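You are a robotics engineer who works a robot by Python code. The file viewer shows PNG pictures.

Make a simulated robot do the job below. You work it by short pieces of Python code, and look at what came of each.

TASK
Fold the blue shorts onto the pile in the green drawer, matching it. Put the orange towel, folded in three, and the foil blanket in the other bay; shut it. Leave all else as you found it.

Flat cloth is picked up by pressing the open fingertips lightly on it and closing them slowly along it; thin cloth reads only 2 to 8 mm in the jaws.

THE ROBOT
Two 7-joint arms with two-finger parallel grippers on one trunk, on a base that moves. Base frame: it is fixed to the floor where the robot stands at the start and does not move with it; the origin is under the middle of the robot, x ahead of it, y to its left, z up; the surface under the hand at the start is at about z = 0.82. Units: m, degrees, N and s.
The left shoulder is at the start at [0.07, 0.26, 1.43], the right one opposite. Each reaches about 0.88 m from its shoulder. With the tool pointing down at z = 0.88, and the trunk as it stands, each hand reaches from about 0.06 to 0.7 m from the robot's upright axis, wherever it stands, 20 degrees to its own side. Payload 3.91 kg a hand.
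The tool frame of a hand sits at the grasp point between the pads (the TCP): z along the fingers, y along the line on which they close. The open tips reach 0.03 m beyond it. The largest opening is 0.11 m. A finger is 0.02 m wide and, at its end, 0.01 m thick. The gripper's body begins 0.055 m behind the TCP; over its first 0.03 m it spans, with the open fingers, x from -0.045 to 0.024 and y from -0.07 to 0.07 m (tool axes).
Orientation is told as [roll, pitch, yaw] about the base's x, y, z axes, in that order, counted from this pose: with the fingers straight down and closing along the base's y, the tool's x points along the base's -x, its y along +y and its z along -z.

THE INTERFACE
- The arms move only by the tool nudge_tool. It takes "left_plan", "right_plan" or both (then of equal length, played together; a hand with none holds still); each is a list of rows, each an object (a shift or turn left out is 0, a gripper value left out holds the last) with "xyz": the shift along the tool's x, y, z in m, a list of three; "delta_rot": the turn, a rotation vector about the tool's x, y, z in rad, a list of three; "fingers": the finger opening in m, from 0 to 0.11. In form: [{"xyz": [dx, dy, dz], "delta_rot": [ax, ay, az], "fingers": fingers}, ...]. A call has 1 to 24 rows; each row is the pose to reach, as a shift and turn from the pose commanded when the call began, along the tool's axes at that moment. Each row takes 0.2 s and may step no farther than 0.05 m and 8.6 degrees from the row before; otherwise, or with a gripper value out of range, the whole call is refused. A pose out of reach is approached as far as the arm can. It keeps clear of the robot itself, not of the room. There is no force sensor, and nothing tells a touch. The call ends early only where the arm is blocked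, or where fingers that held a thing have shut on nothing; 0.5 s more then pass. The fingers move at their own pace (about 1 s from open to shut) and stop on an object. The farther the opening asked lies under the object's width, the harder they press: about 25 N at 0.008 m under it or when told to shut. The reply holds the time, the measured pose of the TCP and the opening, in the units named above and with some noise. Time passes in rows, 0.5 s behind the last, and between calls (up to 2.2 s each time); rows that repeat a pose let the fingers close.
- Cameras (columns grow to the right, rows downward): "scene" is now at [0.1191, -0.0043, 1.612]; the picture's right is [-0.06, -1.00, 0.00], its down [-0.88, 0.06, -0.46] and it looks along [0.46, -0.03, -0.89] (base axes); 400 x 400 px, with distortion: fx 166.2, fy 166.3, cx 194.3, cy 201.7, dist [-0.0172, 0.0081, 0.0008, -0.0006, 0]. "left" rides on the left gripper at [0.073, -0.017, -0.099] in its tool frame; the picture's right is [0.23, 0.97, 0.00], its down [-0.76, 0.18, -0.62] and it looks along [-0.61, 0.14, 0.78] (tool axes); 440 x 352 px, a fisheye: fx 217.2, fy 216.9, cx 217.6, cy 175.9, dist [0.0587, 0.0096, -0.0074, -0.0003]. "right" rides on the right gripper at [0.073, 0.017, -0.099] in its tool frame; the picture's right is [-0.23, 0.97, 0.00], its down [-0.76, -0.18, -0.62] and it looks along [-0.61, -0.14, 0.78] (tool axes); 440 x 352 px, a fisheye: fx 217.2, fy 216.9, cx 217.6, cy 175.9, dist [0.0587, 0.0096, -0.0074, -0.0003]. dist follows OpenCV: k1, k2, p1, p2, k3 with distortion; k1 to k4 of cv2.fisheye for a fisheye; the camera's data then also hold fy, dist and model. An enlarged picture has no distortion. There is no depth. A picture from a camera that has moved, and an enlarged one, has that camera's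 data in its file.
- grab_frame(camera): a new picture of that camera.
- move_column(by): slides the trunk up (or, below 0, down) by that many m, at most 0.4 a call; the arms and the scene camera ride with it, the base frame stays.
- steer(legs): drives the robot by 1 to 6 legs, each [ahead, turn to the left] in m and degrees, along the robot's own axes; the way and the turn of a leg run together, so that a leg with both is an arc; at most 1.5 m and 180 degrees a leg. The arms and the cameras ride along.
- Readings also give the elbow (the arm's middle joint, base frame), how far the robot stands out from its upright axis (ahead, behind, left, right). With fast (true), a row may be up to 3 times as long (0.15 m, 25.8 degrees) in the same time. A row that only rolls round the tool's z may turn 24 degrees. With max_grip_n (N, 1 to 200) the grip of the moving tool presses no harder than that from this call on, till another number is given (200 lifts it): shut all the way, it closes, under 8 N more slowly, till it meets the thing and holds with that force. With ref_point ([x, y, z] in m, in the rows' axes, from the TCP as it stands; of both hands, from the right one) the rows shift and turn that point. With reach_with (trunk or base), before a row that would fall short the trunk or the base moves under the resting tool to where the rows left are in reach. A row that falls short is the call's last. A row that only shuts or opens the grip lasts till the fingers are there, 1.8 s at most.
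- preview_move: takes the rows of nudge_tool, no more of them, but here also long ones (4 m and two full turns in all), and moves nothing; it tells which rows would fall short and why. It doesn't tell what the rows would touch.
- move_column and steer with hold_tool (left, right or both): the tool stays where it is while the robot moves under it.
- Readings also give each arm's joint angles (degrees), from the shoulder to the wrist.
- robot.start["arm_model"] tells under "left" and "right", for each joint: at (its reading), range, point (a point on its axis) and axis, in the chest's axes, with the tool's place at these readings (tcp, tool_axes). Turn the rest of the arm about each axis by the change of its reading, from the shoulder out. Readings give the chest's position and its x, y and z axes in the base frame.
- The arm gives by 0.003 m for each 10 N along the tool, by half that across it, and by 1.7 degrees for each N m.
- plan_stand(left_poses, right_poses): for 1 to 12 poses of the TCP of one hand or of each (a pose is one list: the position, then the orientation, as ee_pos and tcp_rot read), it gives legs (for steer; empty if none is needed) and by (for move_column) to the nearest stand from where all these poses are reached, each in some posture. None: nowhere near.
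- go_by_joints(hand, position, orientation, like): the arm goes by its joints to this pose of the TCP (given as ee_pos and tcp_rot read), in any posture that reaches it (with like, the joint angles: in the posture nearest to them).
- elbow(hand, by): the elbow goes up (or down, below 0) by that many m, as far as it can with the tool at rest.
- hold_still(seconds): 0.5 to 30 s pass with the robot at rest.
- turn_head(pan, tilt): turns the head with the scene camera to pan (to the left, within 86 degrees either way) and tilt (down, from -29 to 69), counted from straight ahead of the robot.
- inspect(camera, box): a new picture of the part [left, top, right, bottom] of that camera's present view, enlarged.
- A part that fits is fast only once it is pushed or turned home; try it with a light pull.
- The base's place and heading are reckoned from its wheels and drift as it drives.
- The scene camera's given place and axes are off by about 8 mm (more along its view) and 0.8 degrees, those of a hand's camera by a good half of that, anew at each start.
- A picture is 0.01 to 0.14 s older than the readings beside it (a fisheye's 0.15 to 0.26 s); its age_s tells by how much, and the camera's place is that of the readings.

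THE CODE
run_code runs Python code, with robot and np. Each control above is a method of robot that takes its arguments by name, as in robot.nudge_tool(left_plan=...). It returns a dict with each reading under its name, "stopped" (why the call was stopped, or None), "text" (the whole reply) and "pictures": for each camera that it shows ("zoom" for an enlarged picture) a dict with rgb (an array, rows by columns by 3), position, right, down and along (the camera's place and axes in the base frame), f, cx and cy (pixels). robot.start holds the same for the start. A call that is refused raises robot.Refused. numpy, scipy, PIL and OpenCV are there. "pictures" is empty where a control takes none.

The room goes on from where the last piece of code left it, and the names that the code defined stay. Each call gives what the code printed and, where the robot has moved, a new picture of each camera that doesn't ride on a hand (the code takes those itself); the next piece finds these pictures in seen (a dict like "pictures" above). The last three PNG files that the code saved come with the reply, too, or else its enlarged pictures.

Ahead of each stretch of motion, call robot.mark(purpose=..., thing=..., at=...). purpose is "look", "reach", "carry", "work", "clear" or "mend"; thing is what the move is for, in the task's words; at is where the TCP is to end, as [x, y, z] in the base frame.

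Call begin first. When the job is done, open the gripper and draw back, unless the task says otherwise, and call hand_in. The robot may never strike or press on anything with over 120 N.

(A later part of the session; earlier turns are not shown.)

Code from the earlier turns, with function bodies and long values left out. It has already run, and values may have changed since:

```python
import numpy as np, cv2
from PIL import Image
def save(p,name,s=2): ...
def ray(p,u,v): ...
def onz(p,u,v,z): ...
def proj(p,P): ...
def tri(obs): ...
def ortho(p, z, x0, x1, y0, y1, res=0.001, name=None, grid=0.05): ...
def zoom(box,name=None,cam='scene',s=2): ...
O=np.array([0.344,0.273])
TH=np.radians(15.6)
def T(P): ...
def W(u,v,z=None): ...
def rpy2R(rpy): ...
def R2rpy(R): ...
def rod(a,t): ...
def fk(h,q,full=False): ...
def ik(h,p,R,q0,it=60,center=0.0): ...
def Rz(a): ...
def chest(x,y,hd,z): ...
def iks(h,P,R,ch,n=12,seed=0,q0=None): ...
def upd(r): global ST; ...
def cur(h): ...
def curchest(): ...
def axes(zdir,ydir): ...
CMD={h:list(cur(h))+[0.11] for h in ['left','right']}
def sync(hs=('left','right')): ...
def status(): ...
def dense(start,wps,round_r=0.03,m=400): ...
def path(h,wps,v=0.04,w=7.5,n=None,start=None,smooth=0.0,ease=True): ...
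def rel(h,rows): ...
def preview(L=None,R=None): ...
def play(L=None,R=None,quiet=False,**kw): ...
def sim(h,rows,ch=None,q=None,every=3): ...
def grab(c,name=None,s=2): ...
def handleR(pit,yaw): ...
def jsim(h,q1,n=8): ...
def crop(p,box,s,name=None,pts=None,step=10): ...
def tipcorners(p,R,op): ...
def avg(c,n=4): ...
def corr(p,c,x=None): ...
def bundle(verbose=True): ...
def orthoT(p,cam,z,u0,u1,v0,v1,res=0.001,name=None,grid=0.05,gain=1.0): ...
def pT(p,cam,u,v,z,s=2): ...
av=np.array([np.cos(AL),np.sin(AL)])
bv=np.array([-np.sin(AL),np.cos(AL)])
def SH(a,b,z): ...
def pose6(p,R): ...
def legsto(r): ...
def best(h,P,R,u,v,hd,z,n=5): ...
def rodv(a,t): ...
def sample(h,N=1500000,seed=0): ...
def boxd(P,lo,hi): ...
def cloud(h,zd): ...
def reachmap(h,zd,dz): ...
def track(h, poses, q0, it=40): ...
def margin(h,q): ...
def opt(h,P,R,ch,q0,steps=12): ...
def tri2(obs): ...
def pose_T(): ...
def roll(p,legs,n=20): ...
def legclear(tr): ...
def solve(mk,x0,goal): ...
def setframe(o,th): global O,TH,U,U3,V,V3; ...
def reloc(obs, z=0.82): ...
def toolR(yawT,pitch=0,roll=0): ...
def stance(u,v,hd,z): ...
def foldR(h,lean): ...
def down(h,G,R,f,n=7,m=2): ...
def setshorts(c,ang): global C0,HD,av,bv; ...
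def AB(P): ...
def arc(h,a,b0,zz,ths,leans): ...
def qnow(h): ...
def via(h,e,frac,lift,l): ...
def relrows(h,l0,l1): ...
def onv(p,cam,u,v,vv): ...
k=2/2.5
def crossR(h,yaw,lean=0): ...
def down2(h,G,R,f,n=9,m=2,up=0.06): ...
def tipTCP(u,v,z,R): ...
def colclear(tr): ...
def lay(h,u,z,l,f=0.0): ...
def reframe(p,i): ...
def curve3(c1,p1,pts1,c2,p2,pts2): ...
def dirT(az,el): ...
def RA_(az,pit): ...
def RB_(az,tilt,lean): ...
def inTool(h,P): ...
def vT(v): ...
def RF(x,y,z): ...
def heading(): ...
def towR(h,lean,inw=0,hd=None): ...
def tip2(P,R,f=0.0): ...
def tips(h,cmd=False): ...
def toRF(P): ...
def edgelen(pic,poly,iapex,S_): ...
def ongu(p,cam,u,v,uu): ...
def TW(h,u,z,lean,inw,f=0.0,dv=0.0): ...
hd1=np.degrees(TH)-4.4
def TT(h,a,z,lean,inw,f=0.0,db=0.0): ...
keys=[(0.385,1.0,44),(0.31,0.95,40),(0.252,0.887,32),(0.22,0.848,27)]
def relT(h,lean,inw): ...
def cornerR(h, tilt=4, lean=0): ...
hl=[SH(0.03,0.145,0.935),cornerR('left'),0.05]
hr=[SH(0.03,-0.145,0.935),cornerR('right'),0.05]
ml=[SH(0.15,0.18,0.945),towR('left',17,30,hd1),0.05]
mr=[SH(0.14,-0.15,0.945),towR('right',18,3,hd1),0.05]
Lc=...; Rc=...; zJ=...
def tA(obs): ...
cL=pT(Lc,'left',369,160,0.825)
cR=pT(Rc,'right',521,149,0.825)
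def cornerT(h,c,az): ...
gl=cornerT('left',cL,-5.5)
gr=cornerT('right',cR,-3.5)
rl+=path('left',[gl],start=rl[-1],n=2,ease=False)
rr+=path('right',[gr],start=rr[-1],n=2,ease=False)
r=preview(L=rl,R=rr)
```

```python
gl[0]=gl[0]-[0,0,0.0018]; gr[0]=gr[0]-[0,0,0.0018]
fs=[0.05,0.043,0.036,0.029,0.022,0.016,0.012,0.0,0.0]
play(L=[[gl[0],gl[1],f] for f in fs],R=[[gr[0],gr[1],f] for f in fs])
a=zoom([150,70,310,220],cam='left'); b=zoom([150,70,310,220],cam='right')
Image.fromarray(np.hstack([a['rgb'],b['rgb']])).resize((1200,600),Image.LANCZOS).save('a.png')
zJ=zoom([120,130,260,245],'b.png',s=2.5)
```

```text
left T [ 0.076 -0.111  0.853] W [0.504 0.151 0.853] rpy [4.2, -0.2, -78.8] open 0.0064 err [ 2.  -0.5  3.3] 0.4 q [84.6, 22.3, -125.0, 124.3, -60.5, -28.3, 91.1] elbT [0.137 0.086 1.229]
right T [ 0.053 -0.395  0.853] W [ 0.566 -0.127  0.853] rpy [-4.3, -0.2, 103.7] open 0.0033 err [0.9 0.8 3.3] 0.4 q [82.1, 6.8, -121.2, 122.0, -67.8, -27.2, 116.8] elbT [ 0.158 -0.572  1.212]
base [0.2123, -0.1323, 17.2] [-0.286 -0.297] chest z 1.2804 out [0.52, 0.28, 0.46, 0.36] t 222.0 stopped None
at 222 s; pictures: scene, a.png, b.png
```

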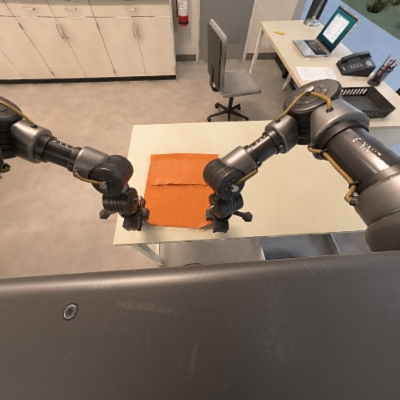

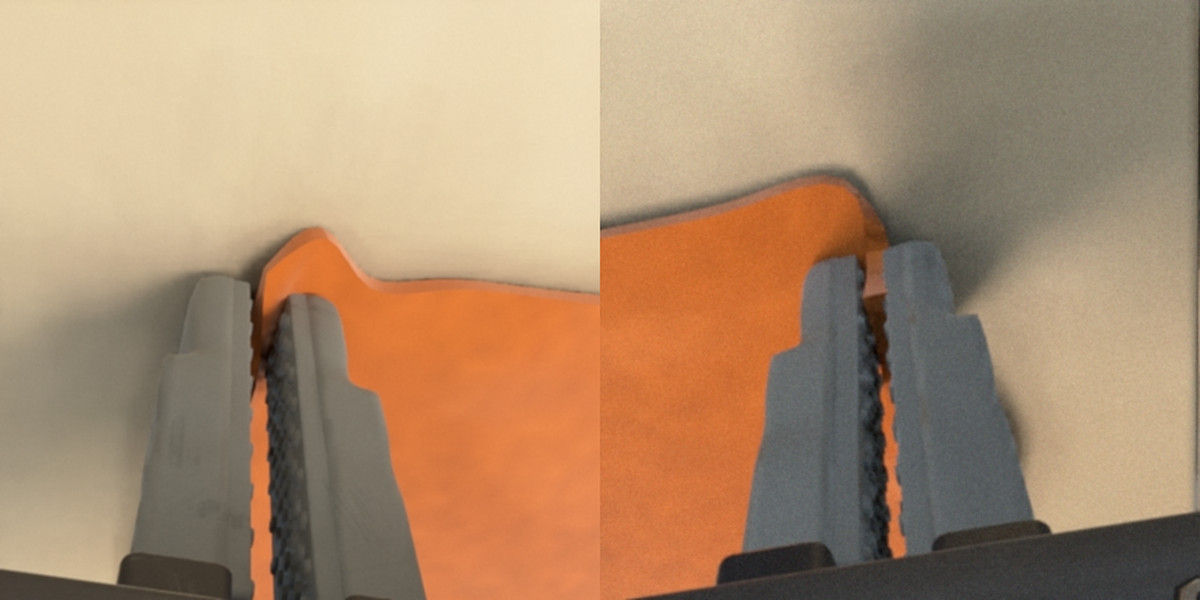

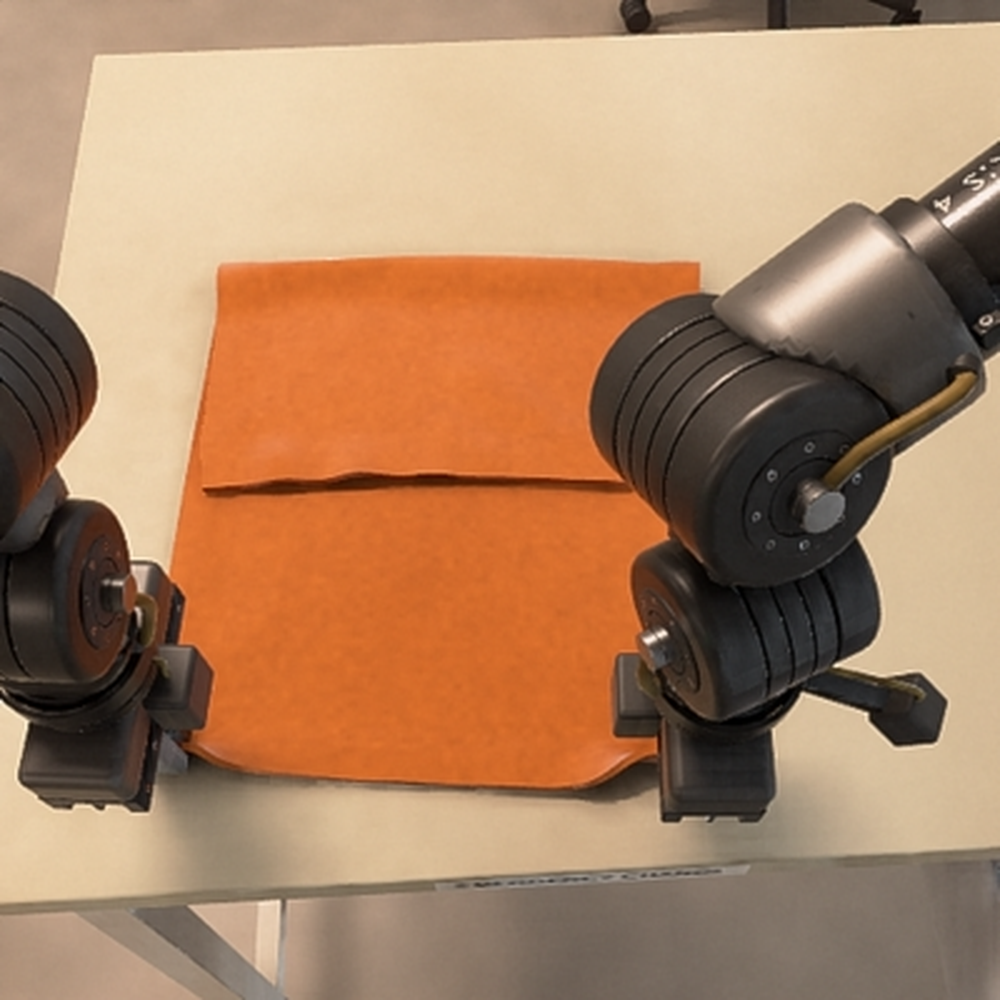

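```python
status()
```

```text
left T [ 0.076 -0.111  0.853] W [0.504 0.151 0.853] rpy [4.2, -0.2, -78.8] open 0.0064 err [ 2.  -0.5  3.3] 0.4 q [84.6, 22.3, -125.0, 124.3, -60.5, -28.3, 91.1] elbT [0.137 0.086 1.229]
right T [ 0.053 -0.395  0.853] W [ 0.566 -0.127  0.853] rpy [-4.3, -0.2, 103.7] open 0.0033 err [0.9 0.8 3.3] 0.4 q [82.1, 6.8, -121.2, 122.0, -67.8, -27.2, 116.8] elbT [ 0.158 -0.572  1.212]
base [0.2123, -0.1323, 17.2] [-0.286 -0.297] chest z 1.2804 out [0.52, 0.28, 0.46, 0.36] t 222.0 stopped None
at 222 s; pictures: none, as the robot has not moved
```

```python
zK=zoom([120,130,260,245],'zK.png')
print(zK['rgb'].shape)
import dis
print(path.__doc__, towR.__doc__, tip2.__doc__)
print(CMD['left'] if 'left' in CMD else CMD)
print(hd1, np.degrees(TH))
for h in ['left','right']:
    print(h, AB(tips(h)), tips(h), AB(tips(h,True)))
```

```text
(400, 400, 3)
None None None
[array([0.50218908, 0.1515418 , 0.84962692]), array([[-1.98708437e-01,  9.77671276e-01,  6.83654355e-02],
       [ 9.80058650e-01,  1.98224393e-01,  1.38611998e-02],
       [-7.74452433e-18,  6.97564737e-02, -9.97564050e-01]]), 0.0]
12.561442076174226 16.961442076174226
left [0.01  0.143 0.823] [0.50637559 0.15132431 0.82298075] [0.008 0.144 0.82 ]
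right [ 0.01  -0.141  0.823] [ 0.56766063 -0.12596581  0.82298463] [ 0.008 -0.141  0.82 ]
at 222 s; pictures: zK.png
```

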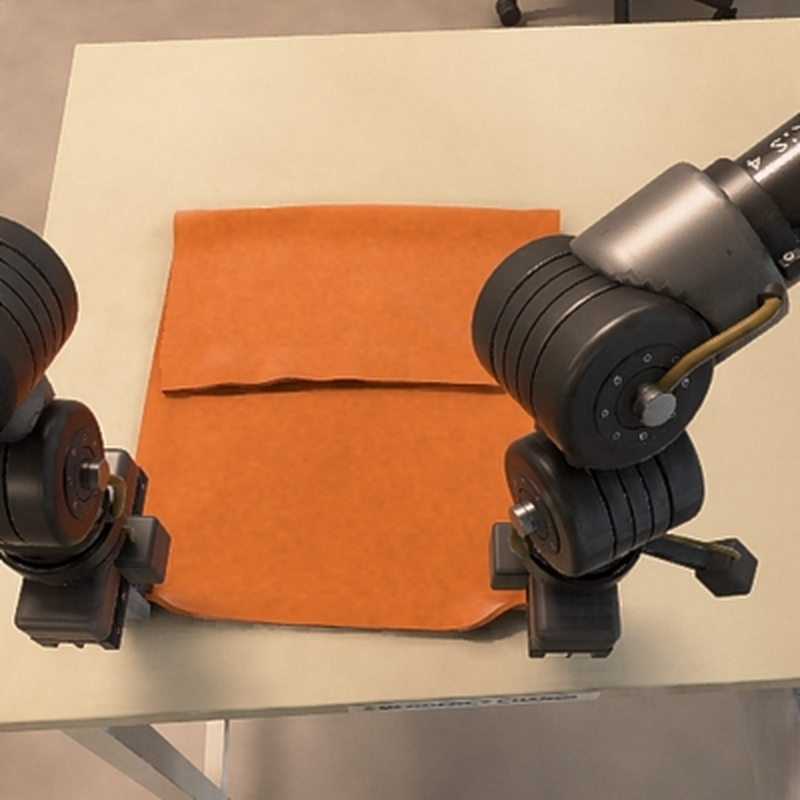

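```python
for nm,(u,v,z) in dict(foldL=(175,211,0.832),foldM=(360,205,0.832),foldR=(559,210,0.832),flapL=(162,390,0.832),flapM=(360,379,0.832),flapR=(500,386,0.83),nearM=(330,628,0.825),nearM2=(440,629,0.825),nearL=(220,620,0.825),sideL=(137,460,0.825),sideL2=(160,360,0.825)).items():
    P=pT(zK,'scene',u,v,z)
    print(nm, np.round(P,3), np.round(AB(W(*P)),3))
orthoT(zK,'scene',0.828,-0.02,0.52,-0.52,-0.02,0.0007,'oK.png')
print(np.degrees(TH), av, bv)
```

```text
foldL [ 0.427 -0.118  0.832] [0.358 0.164 0.832]
foldM [ 0.425 -0.277  0.832] [0.369 0.005 0.832]
foldR [ 0.41  -0.448  0.832] [ 0.367 -0.166  0.832]
flapL [ 0.244 -0.12   0.832] [0.176 0.148 0.832]
flapM [ 0.245 -0.273  0.832] [ 0.189 -0.005  0.832]
flapR [ 0.234 -0.381  0.83 ] [ 0.186 -0.113  0.83 ]
nearM [ 0.048 -0.246  0.825] [-0.01   0.007  0.825]
nearM2 [ 0.043 -0.322  0.825] [-0.009 -0.069  0.825]
nearL [ 0.058 -0.171  0.825] [-0.005  0.083  0.825]
sideL [ 0.187 -0.104  0.825] [0.118 0.16  0.825]
sideL2 [ 0.277 -0.114  0.825] [0.209 0.156 0.825]
16.961442076174226 [ 0.99705275 -0.07671903] [0.07671903 0.99705275]
at 222 s; pictures: oK.png
```

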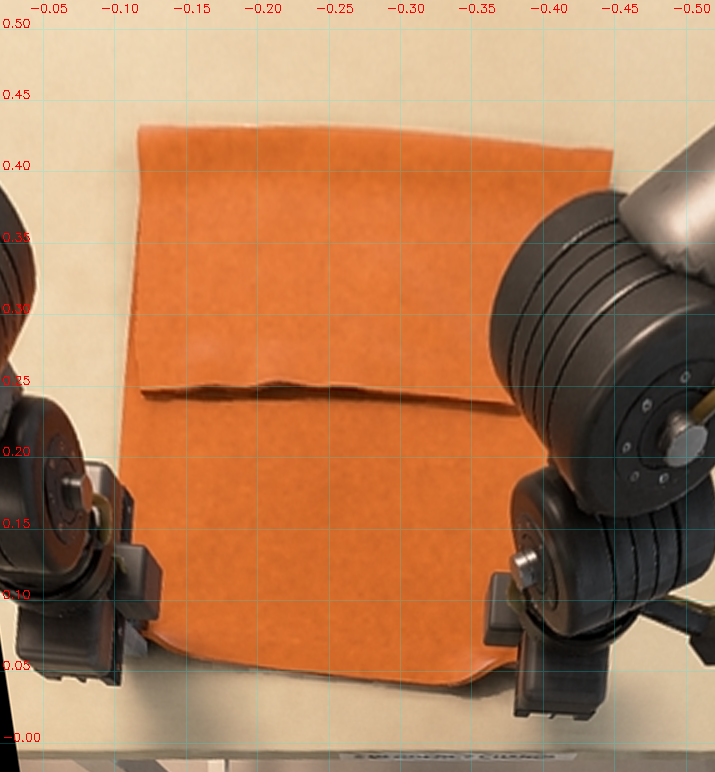

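```python
def rowT(h,a,z,lean,inw=0,f=0.0,b=0.1425,hd=None):
    s=1 if h=='left' else -1
    R=towR(h,lean,inw,hd1 if hd is None else hd)
    return tip2(SH(a,s*b,z),R,f)
print(rowT('left',0.009,0.82,4,b=0.144)[0], CMD['left'][0])
P={}
for h in ['left','right']:
    P[h]=path(h,[rowT(h,0.016,0.845,4),rowT(h,0.05,0.905,2),rowT(h,0.115,0.945,0)],n=10,smooth=0.02)
pv=preview(L=P['left'],R=P['right'])
print(pv if isinstance(pv,str) else (pv['text'] if pv else None))
for h in P: print([np.round(AB(p+0.03*R[:,2]),3).tolist() for p,R,f in P[h]])
```

```text
[0.50337479 0.15129637 0.84992692] [0.50218908 0.1515418  0.84962692]
every row is in reach
every row is in reach
[[0.011, 0.143, 0.829], [0.017, 0.143, 0.847], [0.026, 0.142, 0.864], [0.036, 0.142, 0.88], [0.045, 0.143, 0.897], [0.058, 0.143, 0.91], [0.074, 0.142, 0.92], [0.09, 0.142, 0.93], [0.107, 0.143, 0.94], [0.115, 0.142, 0.945]]
[[0.011, -0.142, 0.829], [0.017, -0.142, 0.847], [0.027, -0.142, 0.864], [0.036, -0.143, 0.88], [0.045, -0.143, 0.897], [0.058, -0.143, 0.91], [0.074, -0.143, 0.92], [0.09, -0.143, 0.93], [0.107, -0.142, 0.94], [0.115, -0.143, 0.945]]
at 222 s; pictures: scene
```

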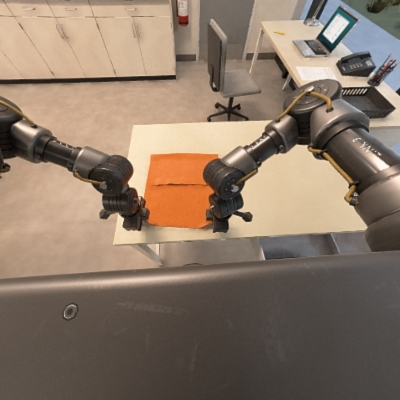

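```python
robot.mark(purpose='work',thing='orange towel',at=[float(x) for x in SH(0.338,-0.1425,0.88)])
play(L=P['left'],R=P['right'])
zL=zoom([120,120,260,245],'zL.png')
gl=grab('left','gl.png'); gr=grab('right','gr.png')
```

```text
left T [ 0.184 -0.121  0.975] W [0.611 0.174 0.975] rpy [-0.2, -0.2, -77.5] open 0.0029 err [ 1.8  0.6 -0.4] 0.3 q [101.8, 22.8, -117.5, 111.7, -64.7, 2.1, 81.9] elbT [0.135 0.087 1.34 ]
right T [ 0.162 -0.405  0.974] W [ 0.673 -0.105  0.974] rpy [0.1, -0.2, 102.7] open 0.0031 err [ 1.7  0.  -1.2] 0.3 q [98.6, 15.1, -111.7, 112.7, -68.7, 0.4, 100.6] elbT [ 0.155 -0.625  1.325]
base [0.2123, -0.1323, 17.2] [-0.286 -0.297] chest z 1.2805 out [0.53, 0.28, 0.45, 0.4] t 225.0 stopped None
at 226 s; pictures: scene, zL.png, gl.png, gr.png
```

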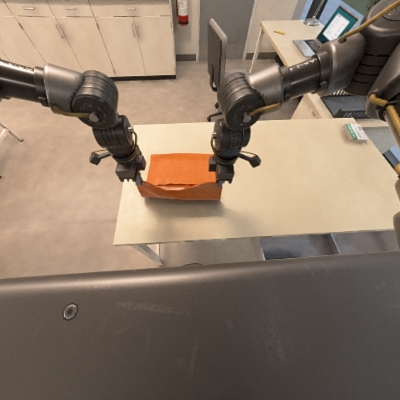

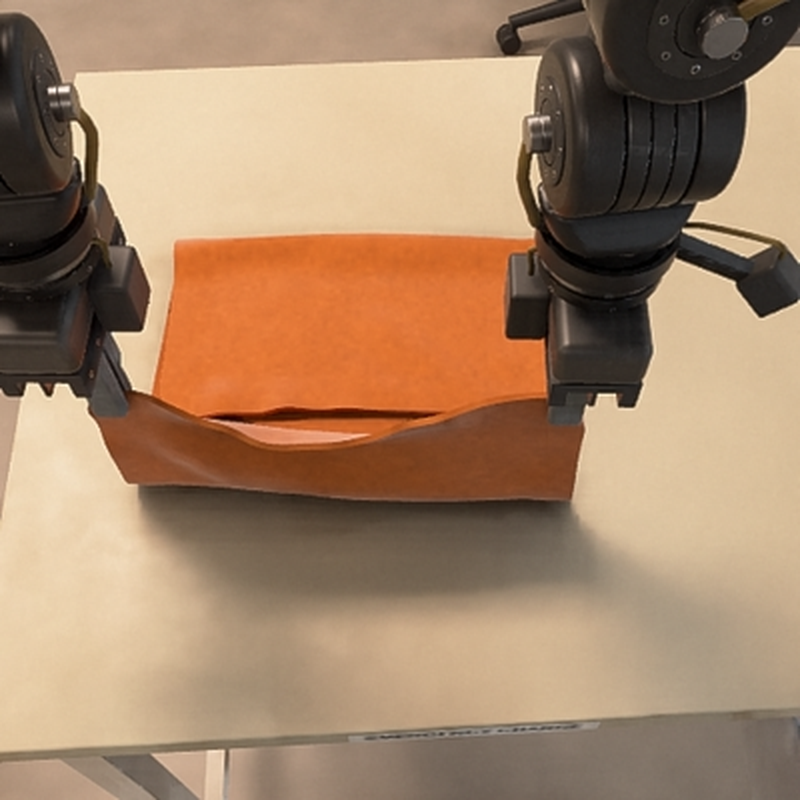

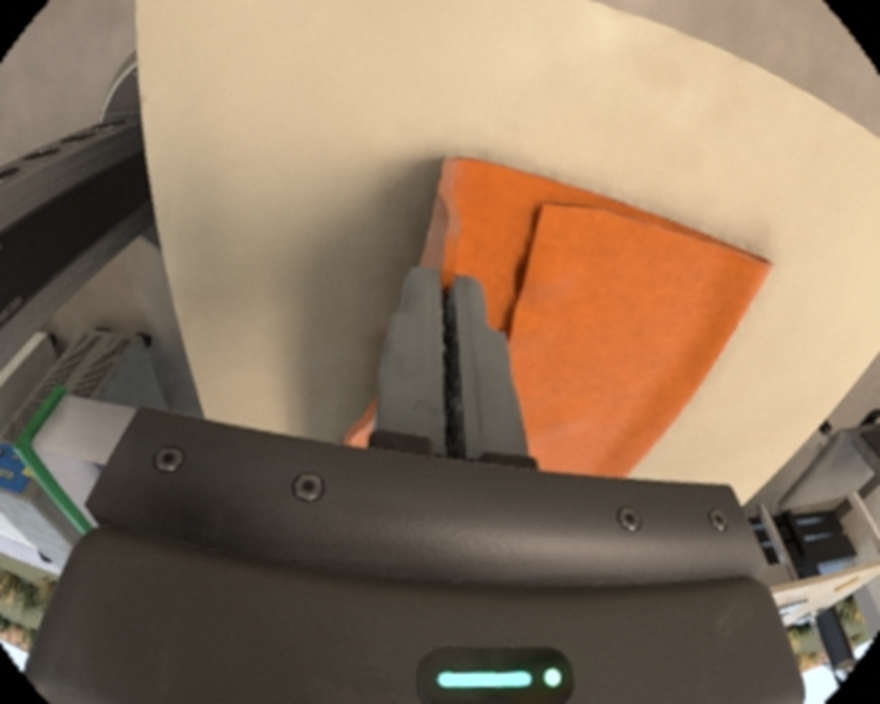

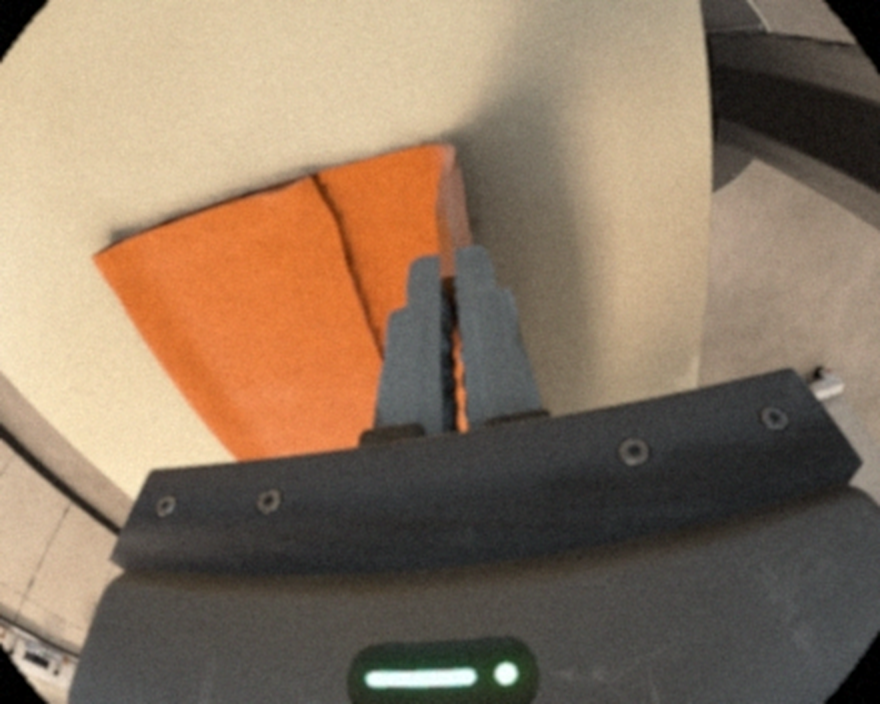

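```python
zM=zoom([125,160,165,200],'zM.png')
zN=zoom([205,160,245,200],'zN.png')
for nm,(u,v,z) in dict(cL=(88,405,0.947),cR=(586,424,0.94),tipL=(112,417,0.945),tipR=(566,422,0.945),sag=(320,448,0.945),botL=(129,483,0.84),botR=(573,499,0.84),foldL=(174,240,0.832),foldM=(360,234,0.832),flapM=(360,407,0.832)).items():
    Pp=pT(zL,'scene',u,v,z)
    print(nm, np.round(Pp,3), np.round(AB(W(*Pp)),3))
for h in ['left','right']: print(AB(tips(h)))
```

```text
cL [ 0.18  -0.106  0.947] [0.111 0.157 0.947]
cR [ 0.153 -0.419  0.94 ] [ 0.108 -0.157  0.94 ]
tipL [ 0.172 -0.121  0.945] [0.104 0.141 0.945]
tipR [ 0.152 -0.406  0.945] [ 0.106 -0.144  0.945]
sag [ 0.142 -0.252  0.945] [0.085 0.009 0.945]
botL [ 0.184 -0.102  0.84 ] [0.115 0.161 0.84 ]
botR [ 0.153 -0.425  0.84 ] [ 0.109 -0.163  0.84 ]
foldL [ 0.427 -0.117  0.832] [0.358 0.165 0.832]
foldM [ 0.425 -0.277  0.832] [0.369 0.005 0.832]
flapM [ 0.247 -0.272  0.832] [ 0.191 -0.003  0.832]
[0.116 0.142 0.945]
[ 0.116 -0.142  0.944]
at 226 s; pictures: zM.png, zN.png
```

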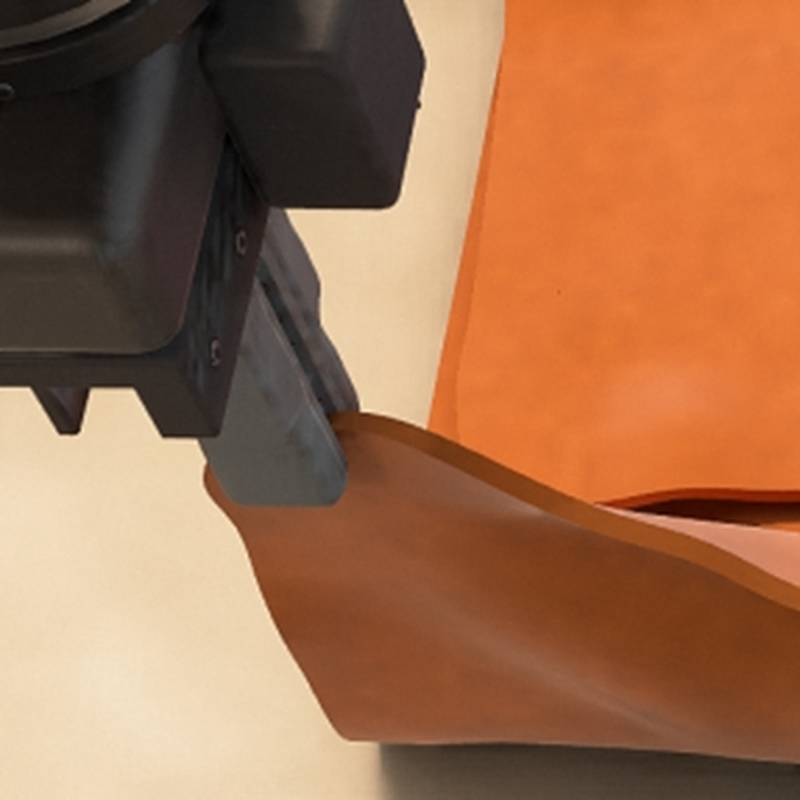

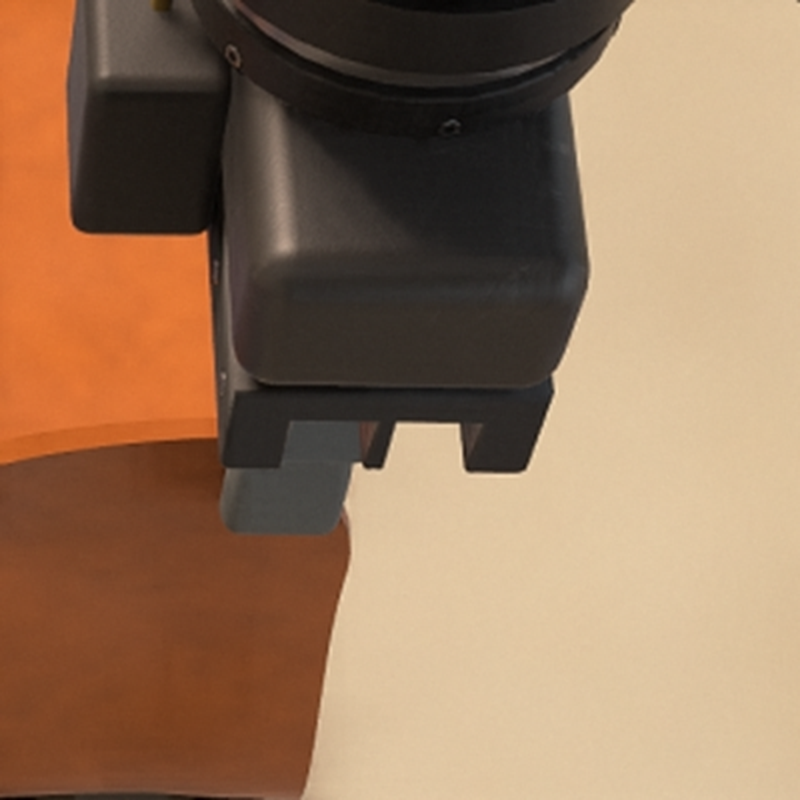

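```python
r=robot.steer(legs=[[0.10,0]]); upd(r); sync(); status()
zO=zoom([110,110,290,260],'zO.png')
for h in ['left','right']: print(AB(tips(h)))
```

```text
left T [ 0.282 -0.12   0.976] W [0.704 0.203 0.976] rpy [-0.1, -0.2, -77.5] open 0.0029 err [0. 0. 0.] 0.0 q [101.8, 22.8, -117.6, 111.7, -64.7, 2.1, 81.9] elbT [0.234 0.088 1.34 ]
right T [ 0.259 -0.404  0.975] W [ 0.766 -0.076  0.975] rpy [-0.1, -0.2, 102.7] open 0.0031 err [0. 0. 0.] 0.0 q [98.6, 15.1, -111.7, 112.7, -68.7, 0.4, 100.6] elbT [ 0.254 -0.624  1.325]
base [0.3084, -0.1043, 17.6] [-0.186 -0.299] chest z 1.2805 out [0.53, 0.28, 0.45, 0.4] t 227.5 stopped None
[0.213 0.151 0.946]
[ 0.214 -0.134  0.945]
at 228 s; pictures: scene, zO.png
```

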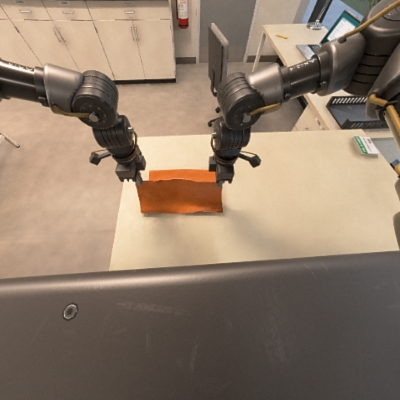

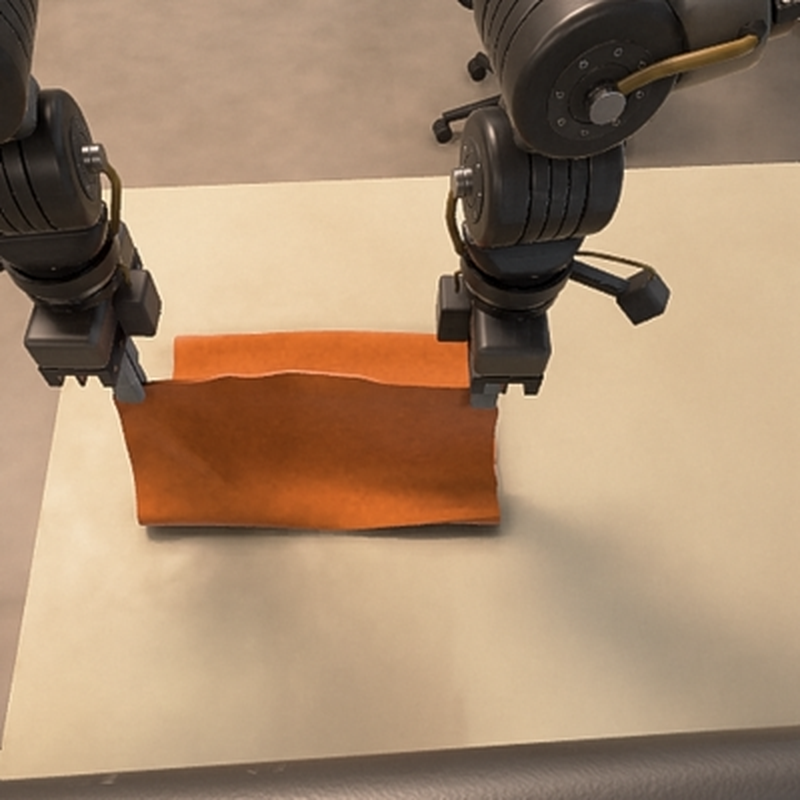

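```python
for nm,(u,v,z) in dict(foldL=(174,336,0.832),foldM=(330,331,0.832),foldR=(466,335,0.832),botL=(139,524,0.845),botR=(501,523,0.845),botM=(330,529,0.845),NL=(0,780,0.82),fe=(790,726,0.82),fe2=(200,768,0.82),far1=(300,183,0.82),far2=(790,163,0.82),le=(55,420,0.82),le2=(3,745,0.82)).items():
    Pp=pT(zO,'scene',u,v,z)
    print(nm, np.round(Pp,3), np.round(AB(W(*Pp)),3))
for h in ['left','right']:
    print(h, np.round(AB(cur(h)[0]),3) if isinstance(cur(h),(list,tuple)) else cur(h))
```

```text
foldL [ 0.428 -0.117  0.832] [0.359 0.165 0.832]
foldM [ 0.425 -0.28   0.832] [0.369 0.002 0.832]
foldR [ 0.412 -0.422  0.832] [ 0.367 -0.14   0.832]
botL [ 0.209 -0.104  0.845] [0.14  0.161 0.845]
botR [ 0.191 -0.426  0.845] [ 0.147 -0.161  0.845]
botM [ 0.194 -0.274  0.845] [ 0.138 -0.009  0.845]
NL [ 0.005 -0.006  0.82 ] [-0.071  0.243  0.82 ]
fe [ 0.009 -0.643  0.82 ] [-0.018 -0.392  0.82 ]
fe2 [ 0.005 -0.163  0.82 ] [-0.059  0.087  0.82 ]
far1 [ 0.662 -0.25   0.82 ] [0.603 0.05  0.82 ]
far2 [ 0.664 -0.855  0.82 ] [ 0.651 -0.553  0.82 ]
le [ 0.338 -0.002  0.82 ] [0.261 0.273 0.82 ]
le2 [ 0.031 -0.004  0.82 ] [-0.045  0.247  0.82 ]
left [0.214 0.151 0.976]
right [ 0.213 -0.134  0.975]
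at 228 s; pictures: none, as the robot has not moved
```

```python
P={}
aE={'left':0.335,'right':0.344}
for h in ['left','right']:
    P[h]=path(h,[rowT(h,0.265,0.925,-6,b=0.147),rowT(h,0.315,0.885,-13,b=0.148),rowT(h,aE[h],0.848,-17,b=0.148)],n=12,smooth=0.02)
pv=preview(L=P['left'],R=P['right'])
for h in P: print([np.round(AB(p+0.03*R[:,2]),3).tolist() for p,R,f in P[h]])
```

```text
every row is in reach
[[0.22, 0.15, 0.943], [0.234, 0.149, 0.937], [0.247, 0.148, 0.932], [0.26, 0.147, 0.927], [0.272, 0.147, 0.919], [0.285, 0.147, 0.909], [0.296, 0.147, 0.9], [0.308, 0.148, 0.891], [0.318, 0.148, 0.881], [0.325, 0.148, 0.868], [0.332, 0.148, 0.855], [0.335, 0.148, 0.848]]
[[0.22, -0.137, 0.942], [0.234, -0.139, 0.937], [0.248, -0.142, 0.932], [0.262, -0.146, 0.926], [0.274, -0.147, 0.918], [0.286, -0.147, 0.908], [0.298, -0.148, 0.899], [0.309, -0.148, 0.889], [0.32, -0.148, 0.878], [0.329, -0.148, 0.866], [0.339, -0.148, 0.854], [0.344, -0.148, 0.848]]
at 229 s; pictures: scene
```

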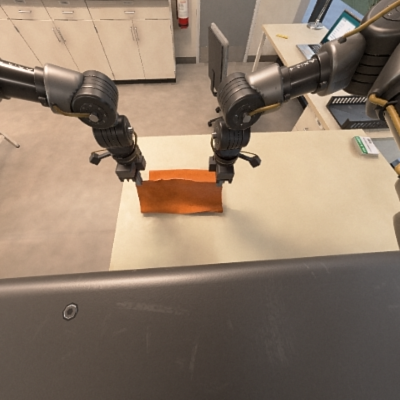

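```python
play(L=P['left'],R=P['right'])
zP=zoom([120,125,250,240],'zP.png')
gl=grab('left','gl.png'); gr=grab('right','gr.png')
```

```text
left T [ 0.413 -0.133  0.875] W [0.833 0.228 0.875] rpy [-16.8, 0.1, -77.5] open 0.0026 err [ 1.9  0.  -1.4] 0.2 q [83.7, -6.9, -142.0, 32.1, -67.2, 48.7, 39.5] elbT [ 0.248 -0.097  1.215]
right T [ 0.398 -0.428  0.875] W [ 0.905 -0.058  0.875] rpy [16.9, -0.1, 102.7] open 0.0031 err [ 0.7  0.6 -1.5] 0.2 q [85.3, -2.6, -131.3, 42.6, -67.1, 39.4, 53.4] elbT [ 0.256 -0.513  1.229]
base [0.3083, -0.1043, 17.6] [-0.186 -0.299] chest z 1.2805 out [0.72, 0.28, 0.32, 0.33] t 232.4 stopped None
at 232 s; pictures: scene, zP.png, gl.png, gr.png
```

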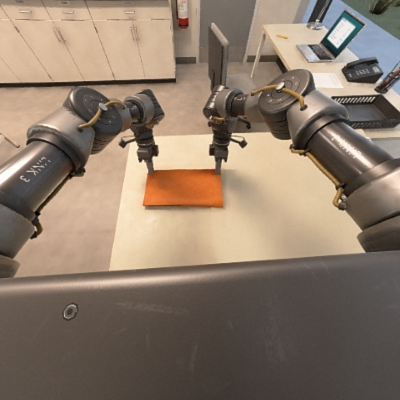

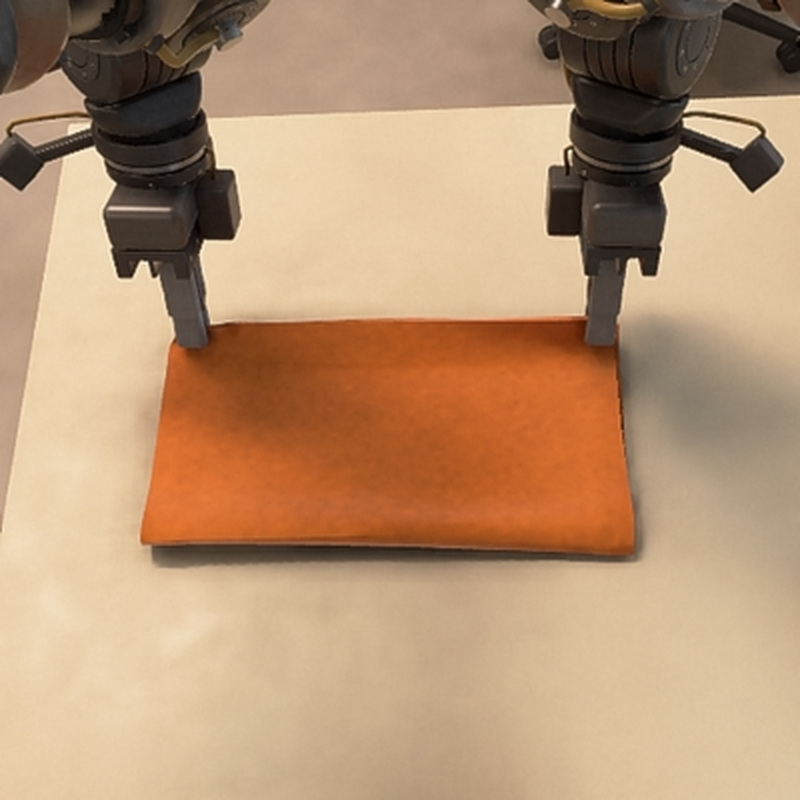

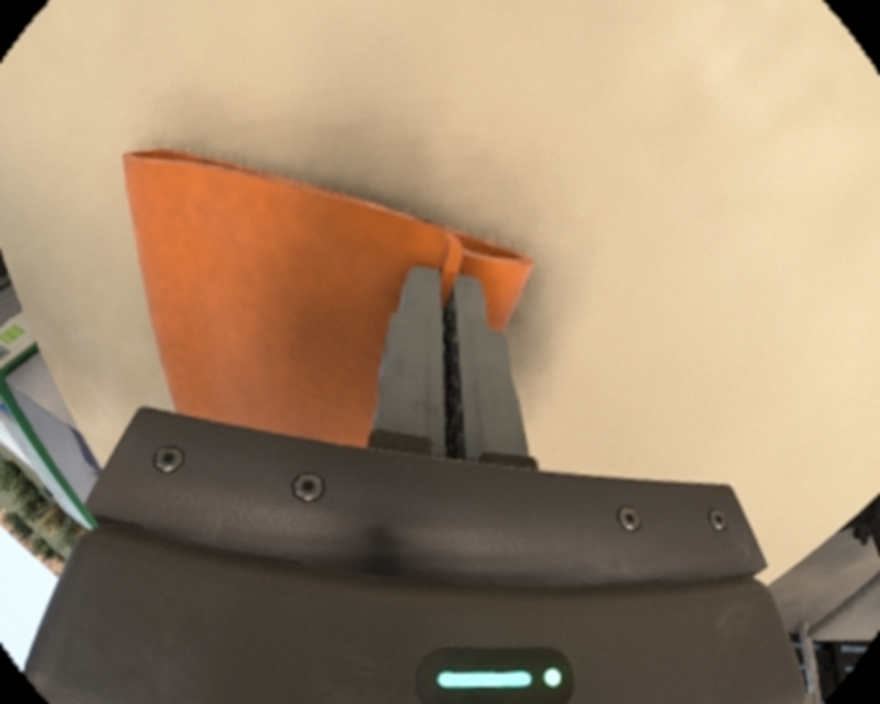

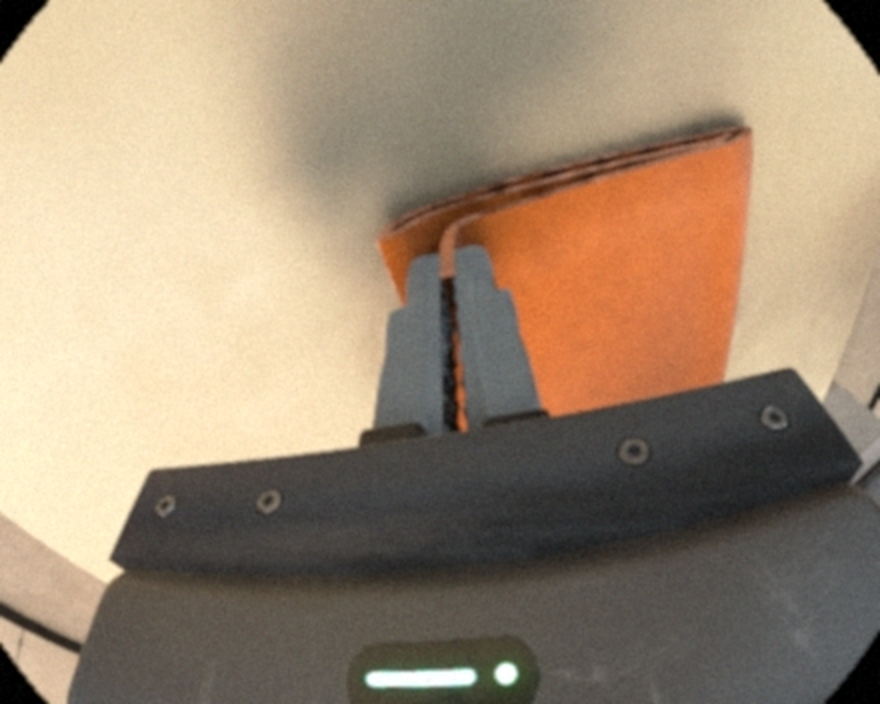

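```python
for nm,(u,v,z) in dict(nL=(141,543,0.835),nM=(390,547,0.835),nR=(635,555,0.835),eM=(400,322,0.84),fM=(400,318,0.832)).items():
    Pp=pT(zP,'scene',u,v,z)
    print(nm, np.round(Pp,3), np.round(AB(W(*Pp)),3))
for nm,obs in dict(nL=[('scene',zP,141,543),('left',gl,125,155)],nR=[('scene',zP,635,555),('right',gr,751,130)]).items():
    print(nm,tri2(obs))
for nm,(pic,cam,u,v,z) in dict(fL=(gl,'left',533,262,0.83),fR=(gr,'right',379,241,0.83)).items():
    Pp=pT(pic,cam,u,v,z); print(nm,np.round(AB(W(*Pp)),3))
```

```text
nL [ 0.244 -0.104  0.835] [0.175 0.164 0.835]
nM [ 0.232 -0.27   0.835] [ 0.176 -0.003  0.835]
nR [ 0.217 -0.432  0.835] [ 0.173 -0.165  0.835]
eM [ 0.416 -0.283  0.84 ] [ 0.36  -0.001  0.84 ]
fM [ 0.426 -0.283  0.832] [ 0.37  -0.001  0.832]
nL (array([ 0.244, -0.106,  0.837]), array([0.001, 0.001]))
nR (array([ 0.223, -0.433,  0.824]), array([0.0021, 0.0021]))
fL [0.363 0.163 0.83 ]
fR [ 0.363 -0.162  0.83 ]
at 232 s; pictures: none, as the robot has not moved
```

```python
bG={'left':0.107,'right':0.120}
P={}
for h in ['left','right']:
    a0=aE[h]
    rows=[rowT(h,a0+0.003,0.848,-17,f=0.016,b=0.148),rowT(h,a0+0.009,0.849,-17,f=0.028,b=0.148),rowT(h,a0+0.015,0.854,-16,f=0.04,b=0.148),
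          rowT(h,a0+0.017,0.864,-15,f=0.05,b=0.144),rowT(h,0.354,0.874,-13,f=0.06,b=0.134),rowT(h,0.352,0.876,-12,f=0.062,b=(0.134+bG[h])/2-0.002),rowT(h,0.350,0.872,-11,f=0.062,b=bG[h])]
    P[h]=rows
pv=preview(L=P['left'],R=P['right'])
robot.mark(purpose='reach',thing='orange towel',at=[float(x) for x in SH(0.352,-0.12,0.858)])
play(L=P['left'],R=P['right'])
zQ=zoom([120,125,250,240],'zQ.png')
gl=grab('left','gl.png'); gr=grab('right','gr.png')
```

```text
left hand would fall short: row 3 (row 3: joint 3 at its end (1 is at the shoulder); short by 0.009 m and 1.0 degrees; another posture of the arm reaches the last pose; with reach_with the robot looks for a place from which the rows are in reach)
left T [ 0.419 -0.134  0.877] W [0.839 0.23  0.877] rpy [-16.6, 0.1, -77.5] open 0.0398 err [-12.6  39.1 -24.2] 5.6 q [84.9, -7.3, -146.8, 33.9, -61.5, 52.4, 44.4] elbT [ 0.249 -0.098  1.221]
right T [ 0.414 -0.43   0.881] W [ 0.921 -0.055  0.881] rpy [16.4, -0.1, 102.7] open 0.0403 err [ 19.4 -24.7 -20. ] 5.4 q [85.1, -5.8, -137.3, 35.7, -66.1, 46.3, 51.4] elbT [ 0.254 -0.494  1.225]
base [0.3083, -0.1043, 17.6] [-0.186 -0.299] chest z 1.2802 out [0.73, 0.28, 0.32, 0.32] t 233.8 stopped None
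at 234 s; pictures: scene, zQ.png, gl.png, gr.png
```

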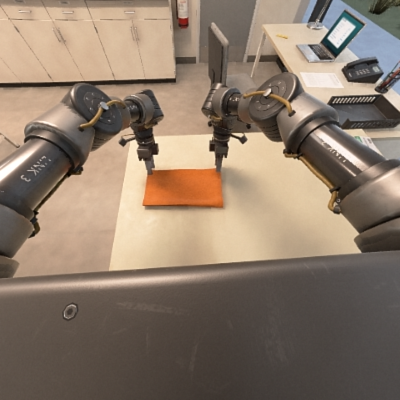

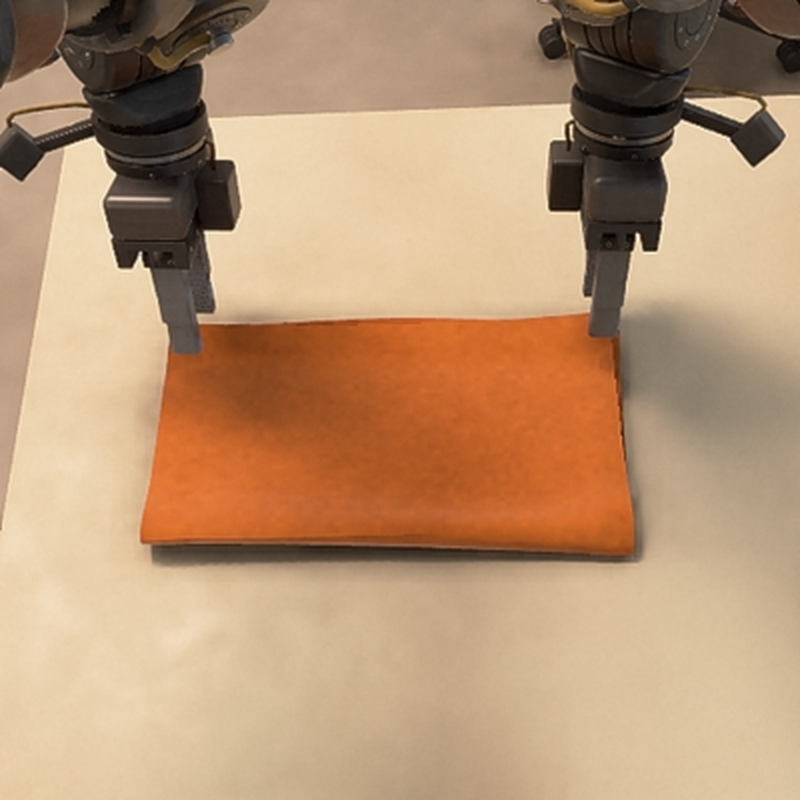

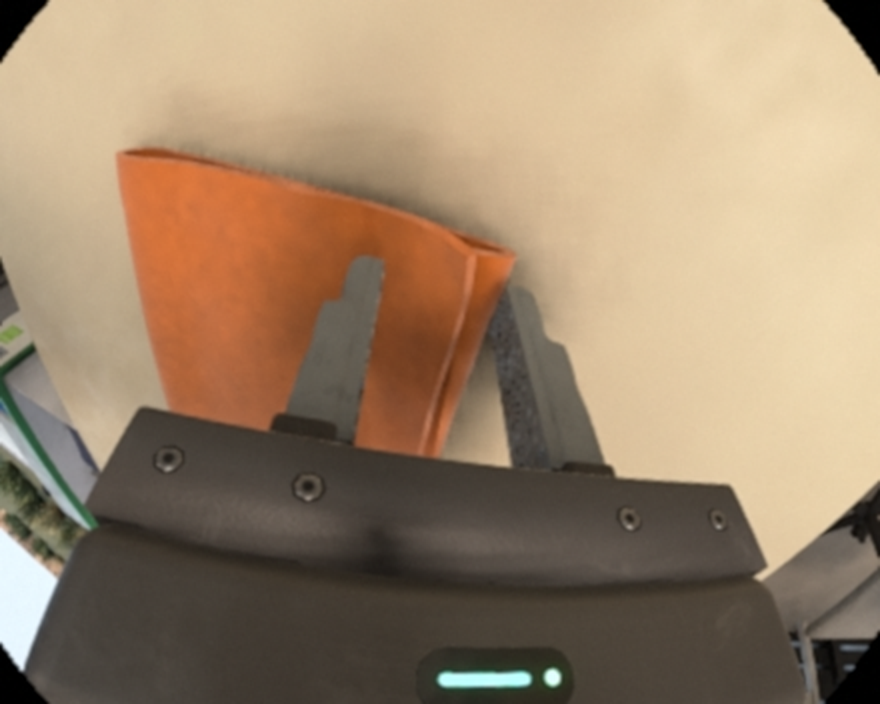

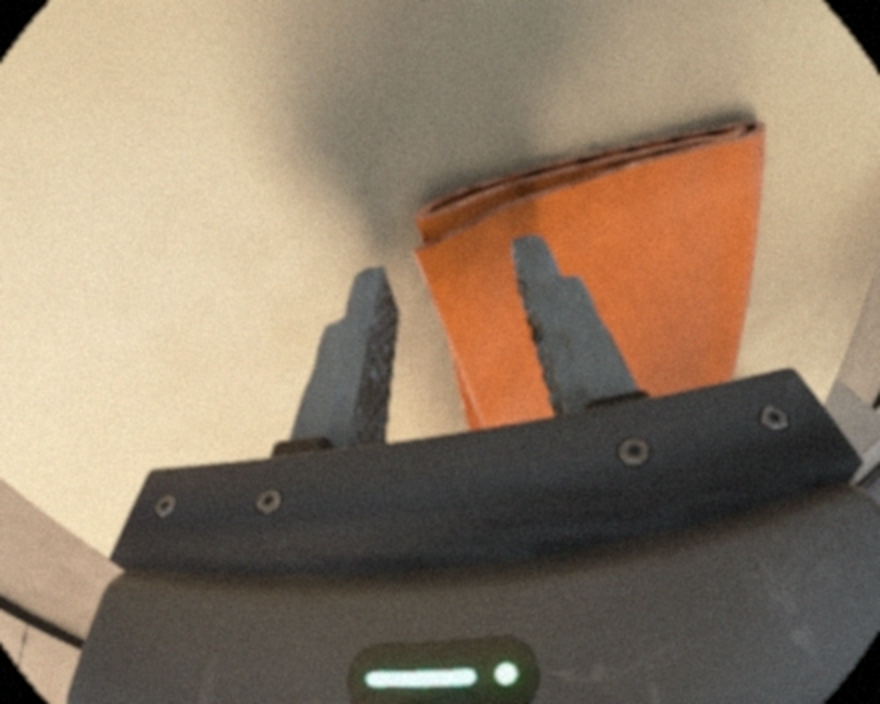

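```python
sync()
for h in ['left','right']: print(h,AB(tips(h)))
for nm,(pic,cam,u,v,z) in dict(foldL=(gl,'left',515,257,0.83),edgeL=(gl,'left',472,252,0.84),foldL2=(gl,'left',441,455,0.83),edgeL2=(gl,'left',425,452,0.84),foldR=(gr,'right',416,216,0.83),edgeR=(gr,'right',415,252,0.845),edgeR2=(gr,'right',476,425,0.842),foldR2=(gr,'right',468,425,0.83)).items():
    Pp=pT(pic,cam,u,v,z); print(nm,np.round(AB(W(*Pp)),3))
LN=-10
P={}
aP={'left':0.346,'right':0.351}
for h in ['left','right']:
    t=AB(tips(h))
    rows=path(h,[rowT(h,t[0]-0.001,t[2]+0.014,-13,f=0.05,b=0.142),rowT(h,aP[h],0.868,LN,f=0.06,b=bG[h]+0.006),rowT(h,aP[h],0.852,LN,f=0.06,b=bG[h])],n=7,smooth=0.008)
    P[h]=rows
    print([np.round(AB(p+0.03*R[:,2]),3).tolist()+[round(f,3)] for p,R,f in P[h]])
pv=preview(L=P['left'],R=P['right'])
```

```text
left [0.344 0.148 0.848]
right [ 0.36  -0.149  0.853]
foldL [0.363 0.162 0.83 ]
edgeL [0.349 0.163 0.84 ]
foldL2 [0.362 0.049 0.83 ]
edgeL2 [0.354 0.059 0.84 ]
foldR [ 0.365 -0.164  0.83 ]
edgeR [ 0.37  -0.158  0.845]
edgeR2 [ 0.364 -0.066  0.842]
foldR2 [ 0.366 -0.054  0.83 ]
[[0.343, 0.146, 0.852, 0.059], [0.343, 0.143, 0.86, 0.052], [0.344, 0.134, 0.864, 0.053], [0.345, 0.123, 0.866, 0.056], [0.346, 0.113, 0.867, 0.06], [0.346, 0.109, 0.857, 0.06], [0.346, 0.107, 0.852, 0.06]]
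[[0.36, -0.147, 0.856, 0.059], [0.359, -0.144, 0.863, 0.053], [0.357, -0.138, 0.867, 0.052], [0.353, -0.13, 0.868, 0.057], [0.351, -0.124, 0.865, 0.06], [0.351, -0.121, 0.856, 0.06], [0.351, -0.12, 0.852, 0.06]]
every row is in reach
at 234 s; pictures: scene
```

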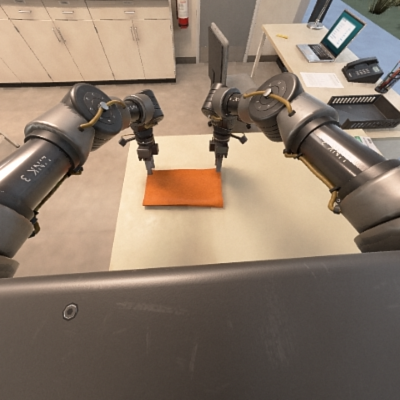

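```python
for h in ['left','right']:
    CMD[h][2]=0.04
    P[h]=[(p,R,f) for (p,R,_),f in zip(P[h],[0.044,0.048,0.052,0.056,0.06,0.06,0.06])]
play(L=P['left'],R=P['right'])
for h in ['left','right']: print(h,AB(tips(h)),AB(tips(h,True)))
gl=grab('left','gl.png'); gr=grab('right','gr.png')
```

```text
left T [ 0.415 -0.174  0.882] W [0.847 0.19  0.882] rpy [-10.3, -0.1, -77.3] open 0.0598 err [-0.1  0.3  0.1] 0.3 q [86.4, -3.9, -128.8, 43.9, -66.0, 31.8, 47.7] elbT [ 0.254 -0.082  1.237]
right T [ 0.403 -0.4    0.882] W [ 0.901 -0.029  0.882] rpy [9.8, 0.3, 102.5] open 0.0603 err [-0.5  1.1  0.3] 0.4 q [86.5, -0.7, -122.9, 51.4, -66.5, 25.4, 60.4] elbT [ 0.258 -0.523  1.241]
base [0.3083, -0.1043, 17.6] [-0.186 -0.299] chest z 1.2805 out [0.7, 0.28, 0.32, 0.33] t 235.7 stopped None
left [0.346 0.107 0.852] [0.346 0.107 0.852]
right [ 0.351 -0.119  0.852] [ 0.351 -0.12   0.852]
at 236 s; pictures: scene, gl.png, gr.png
```

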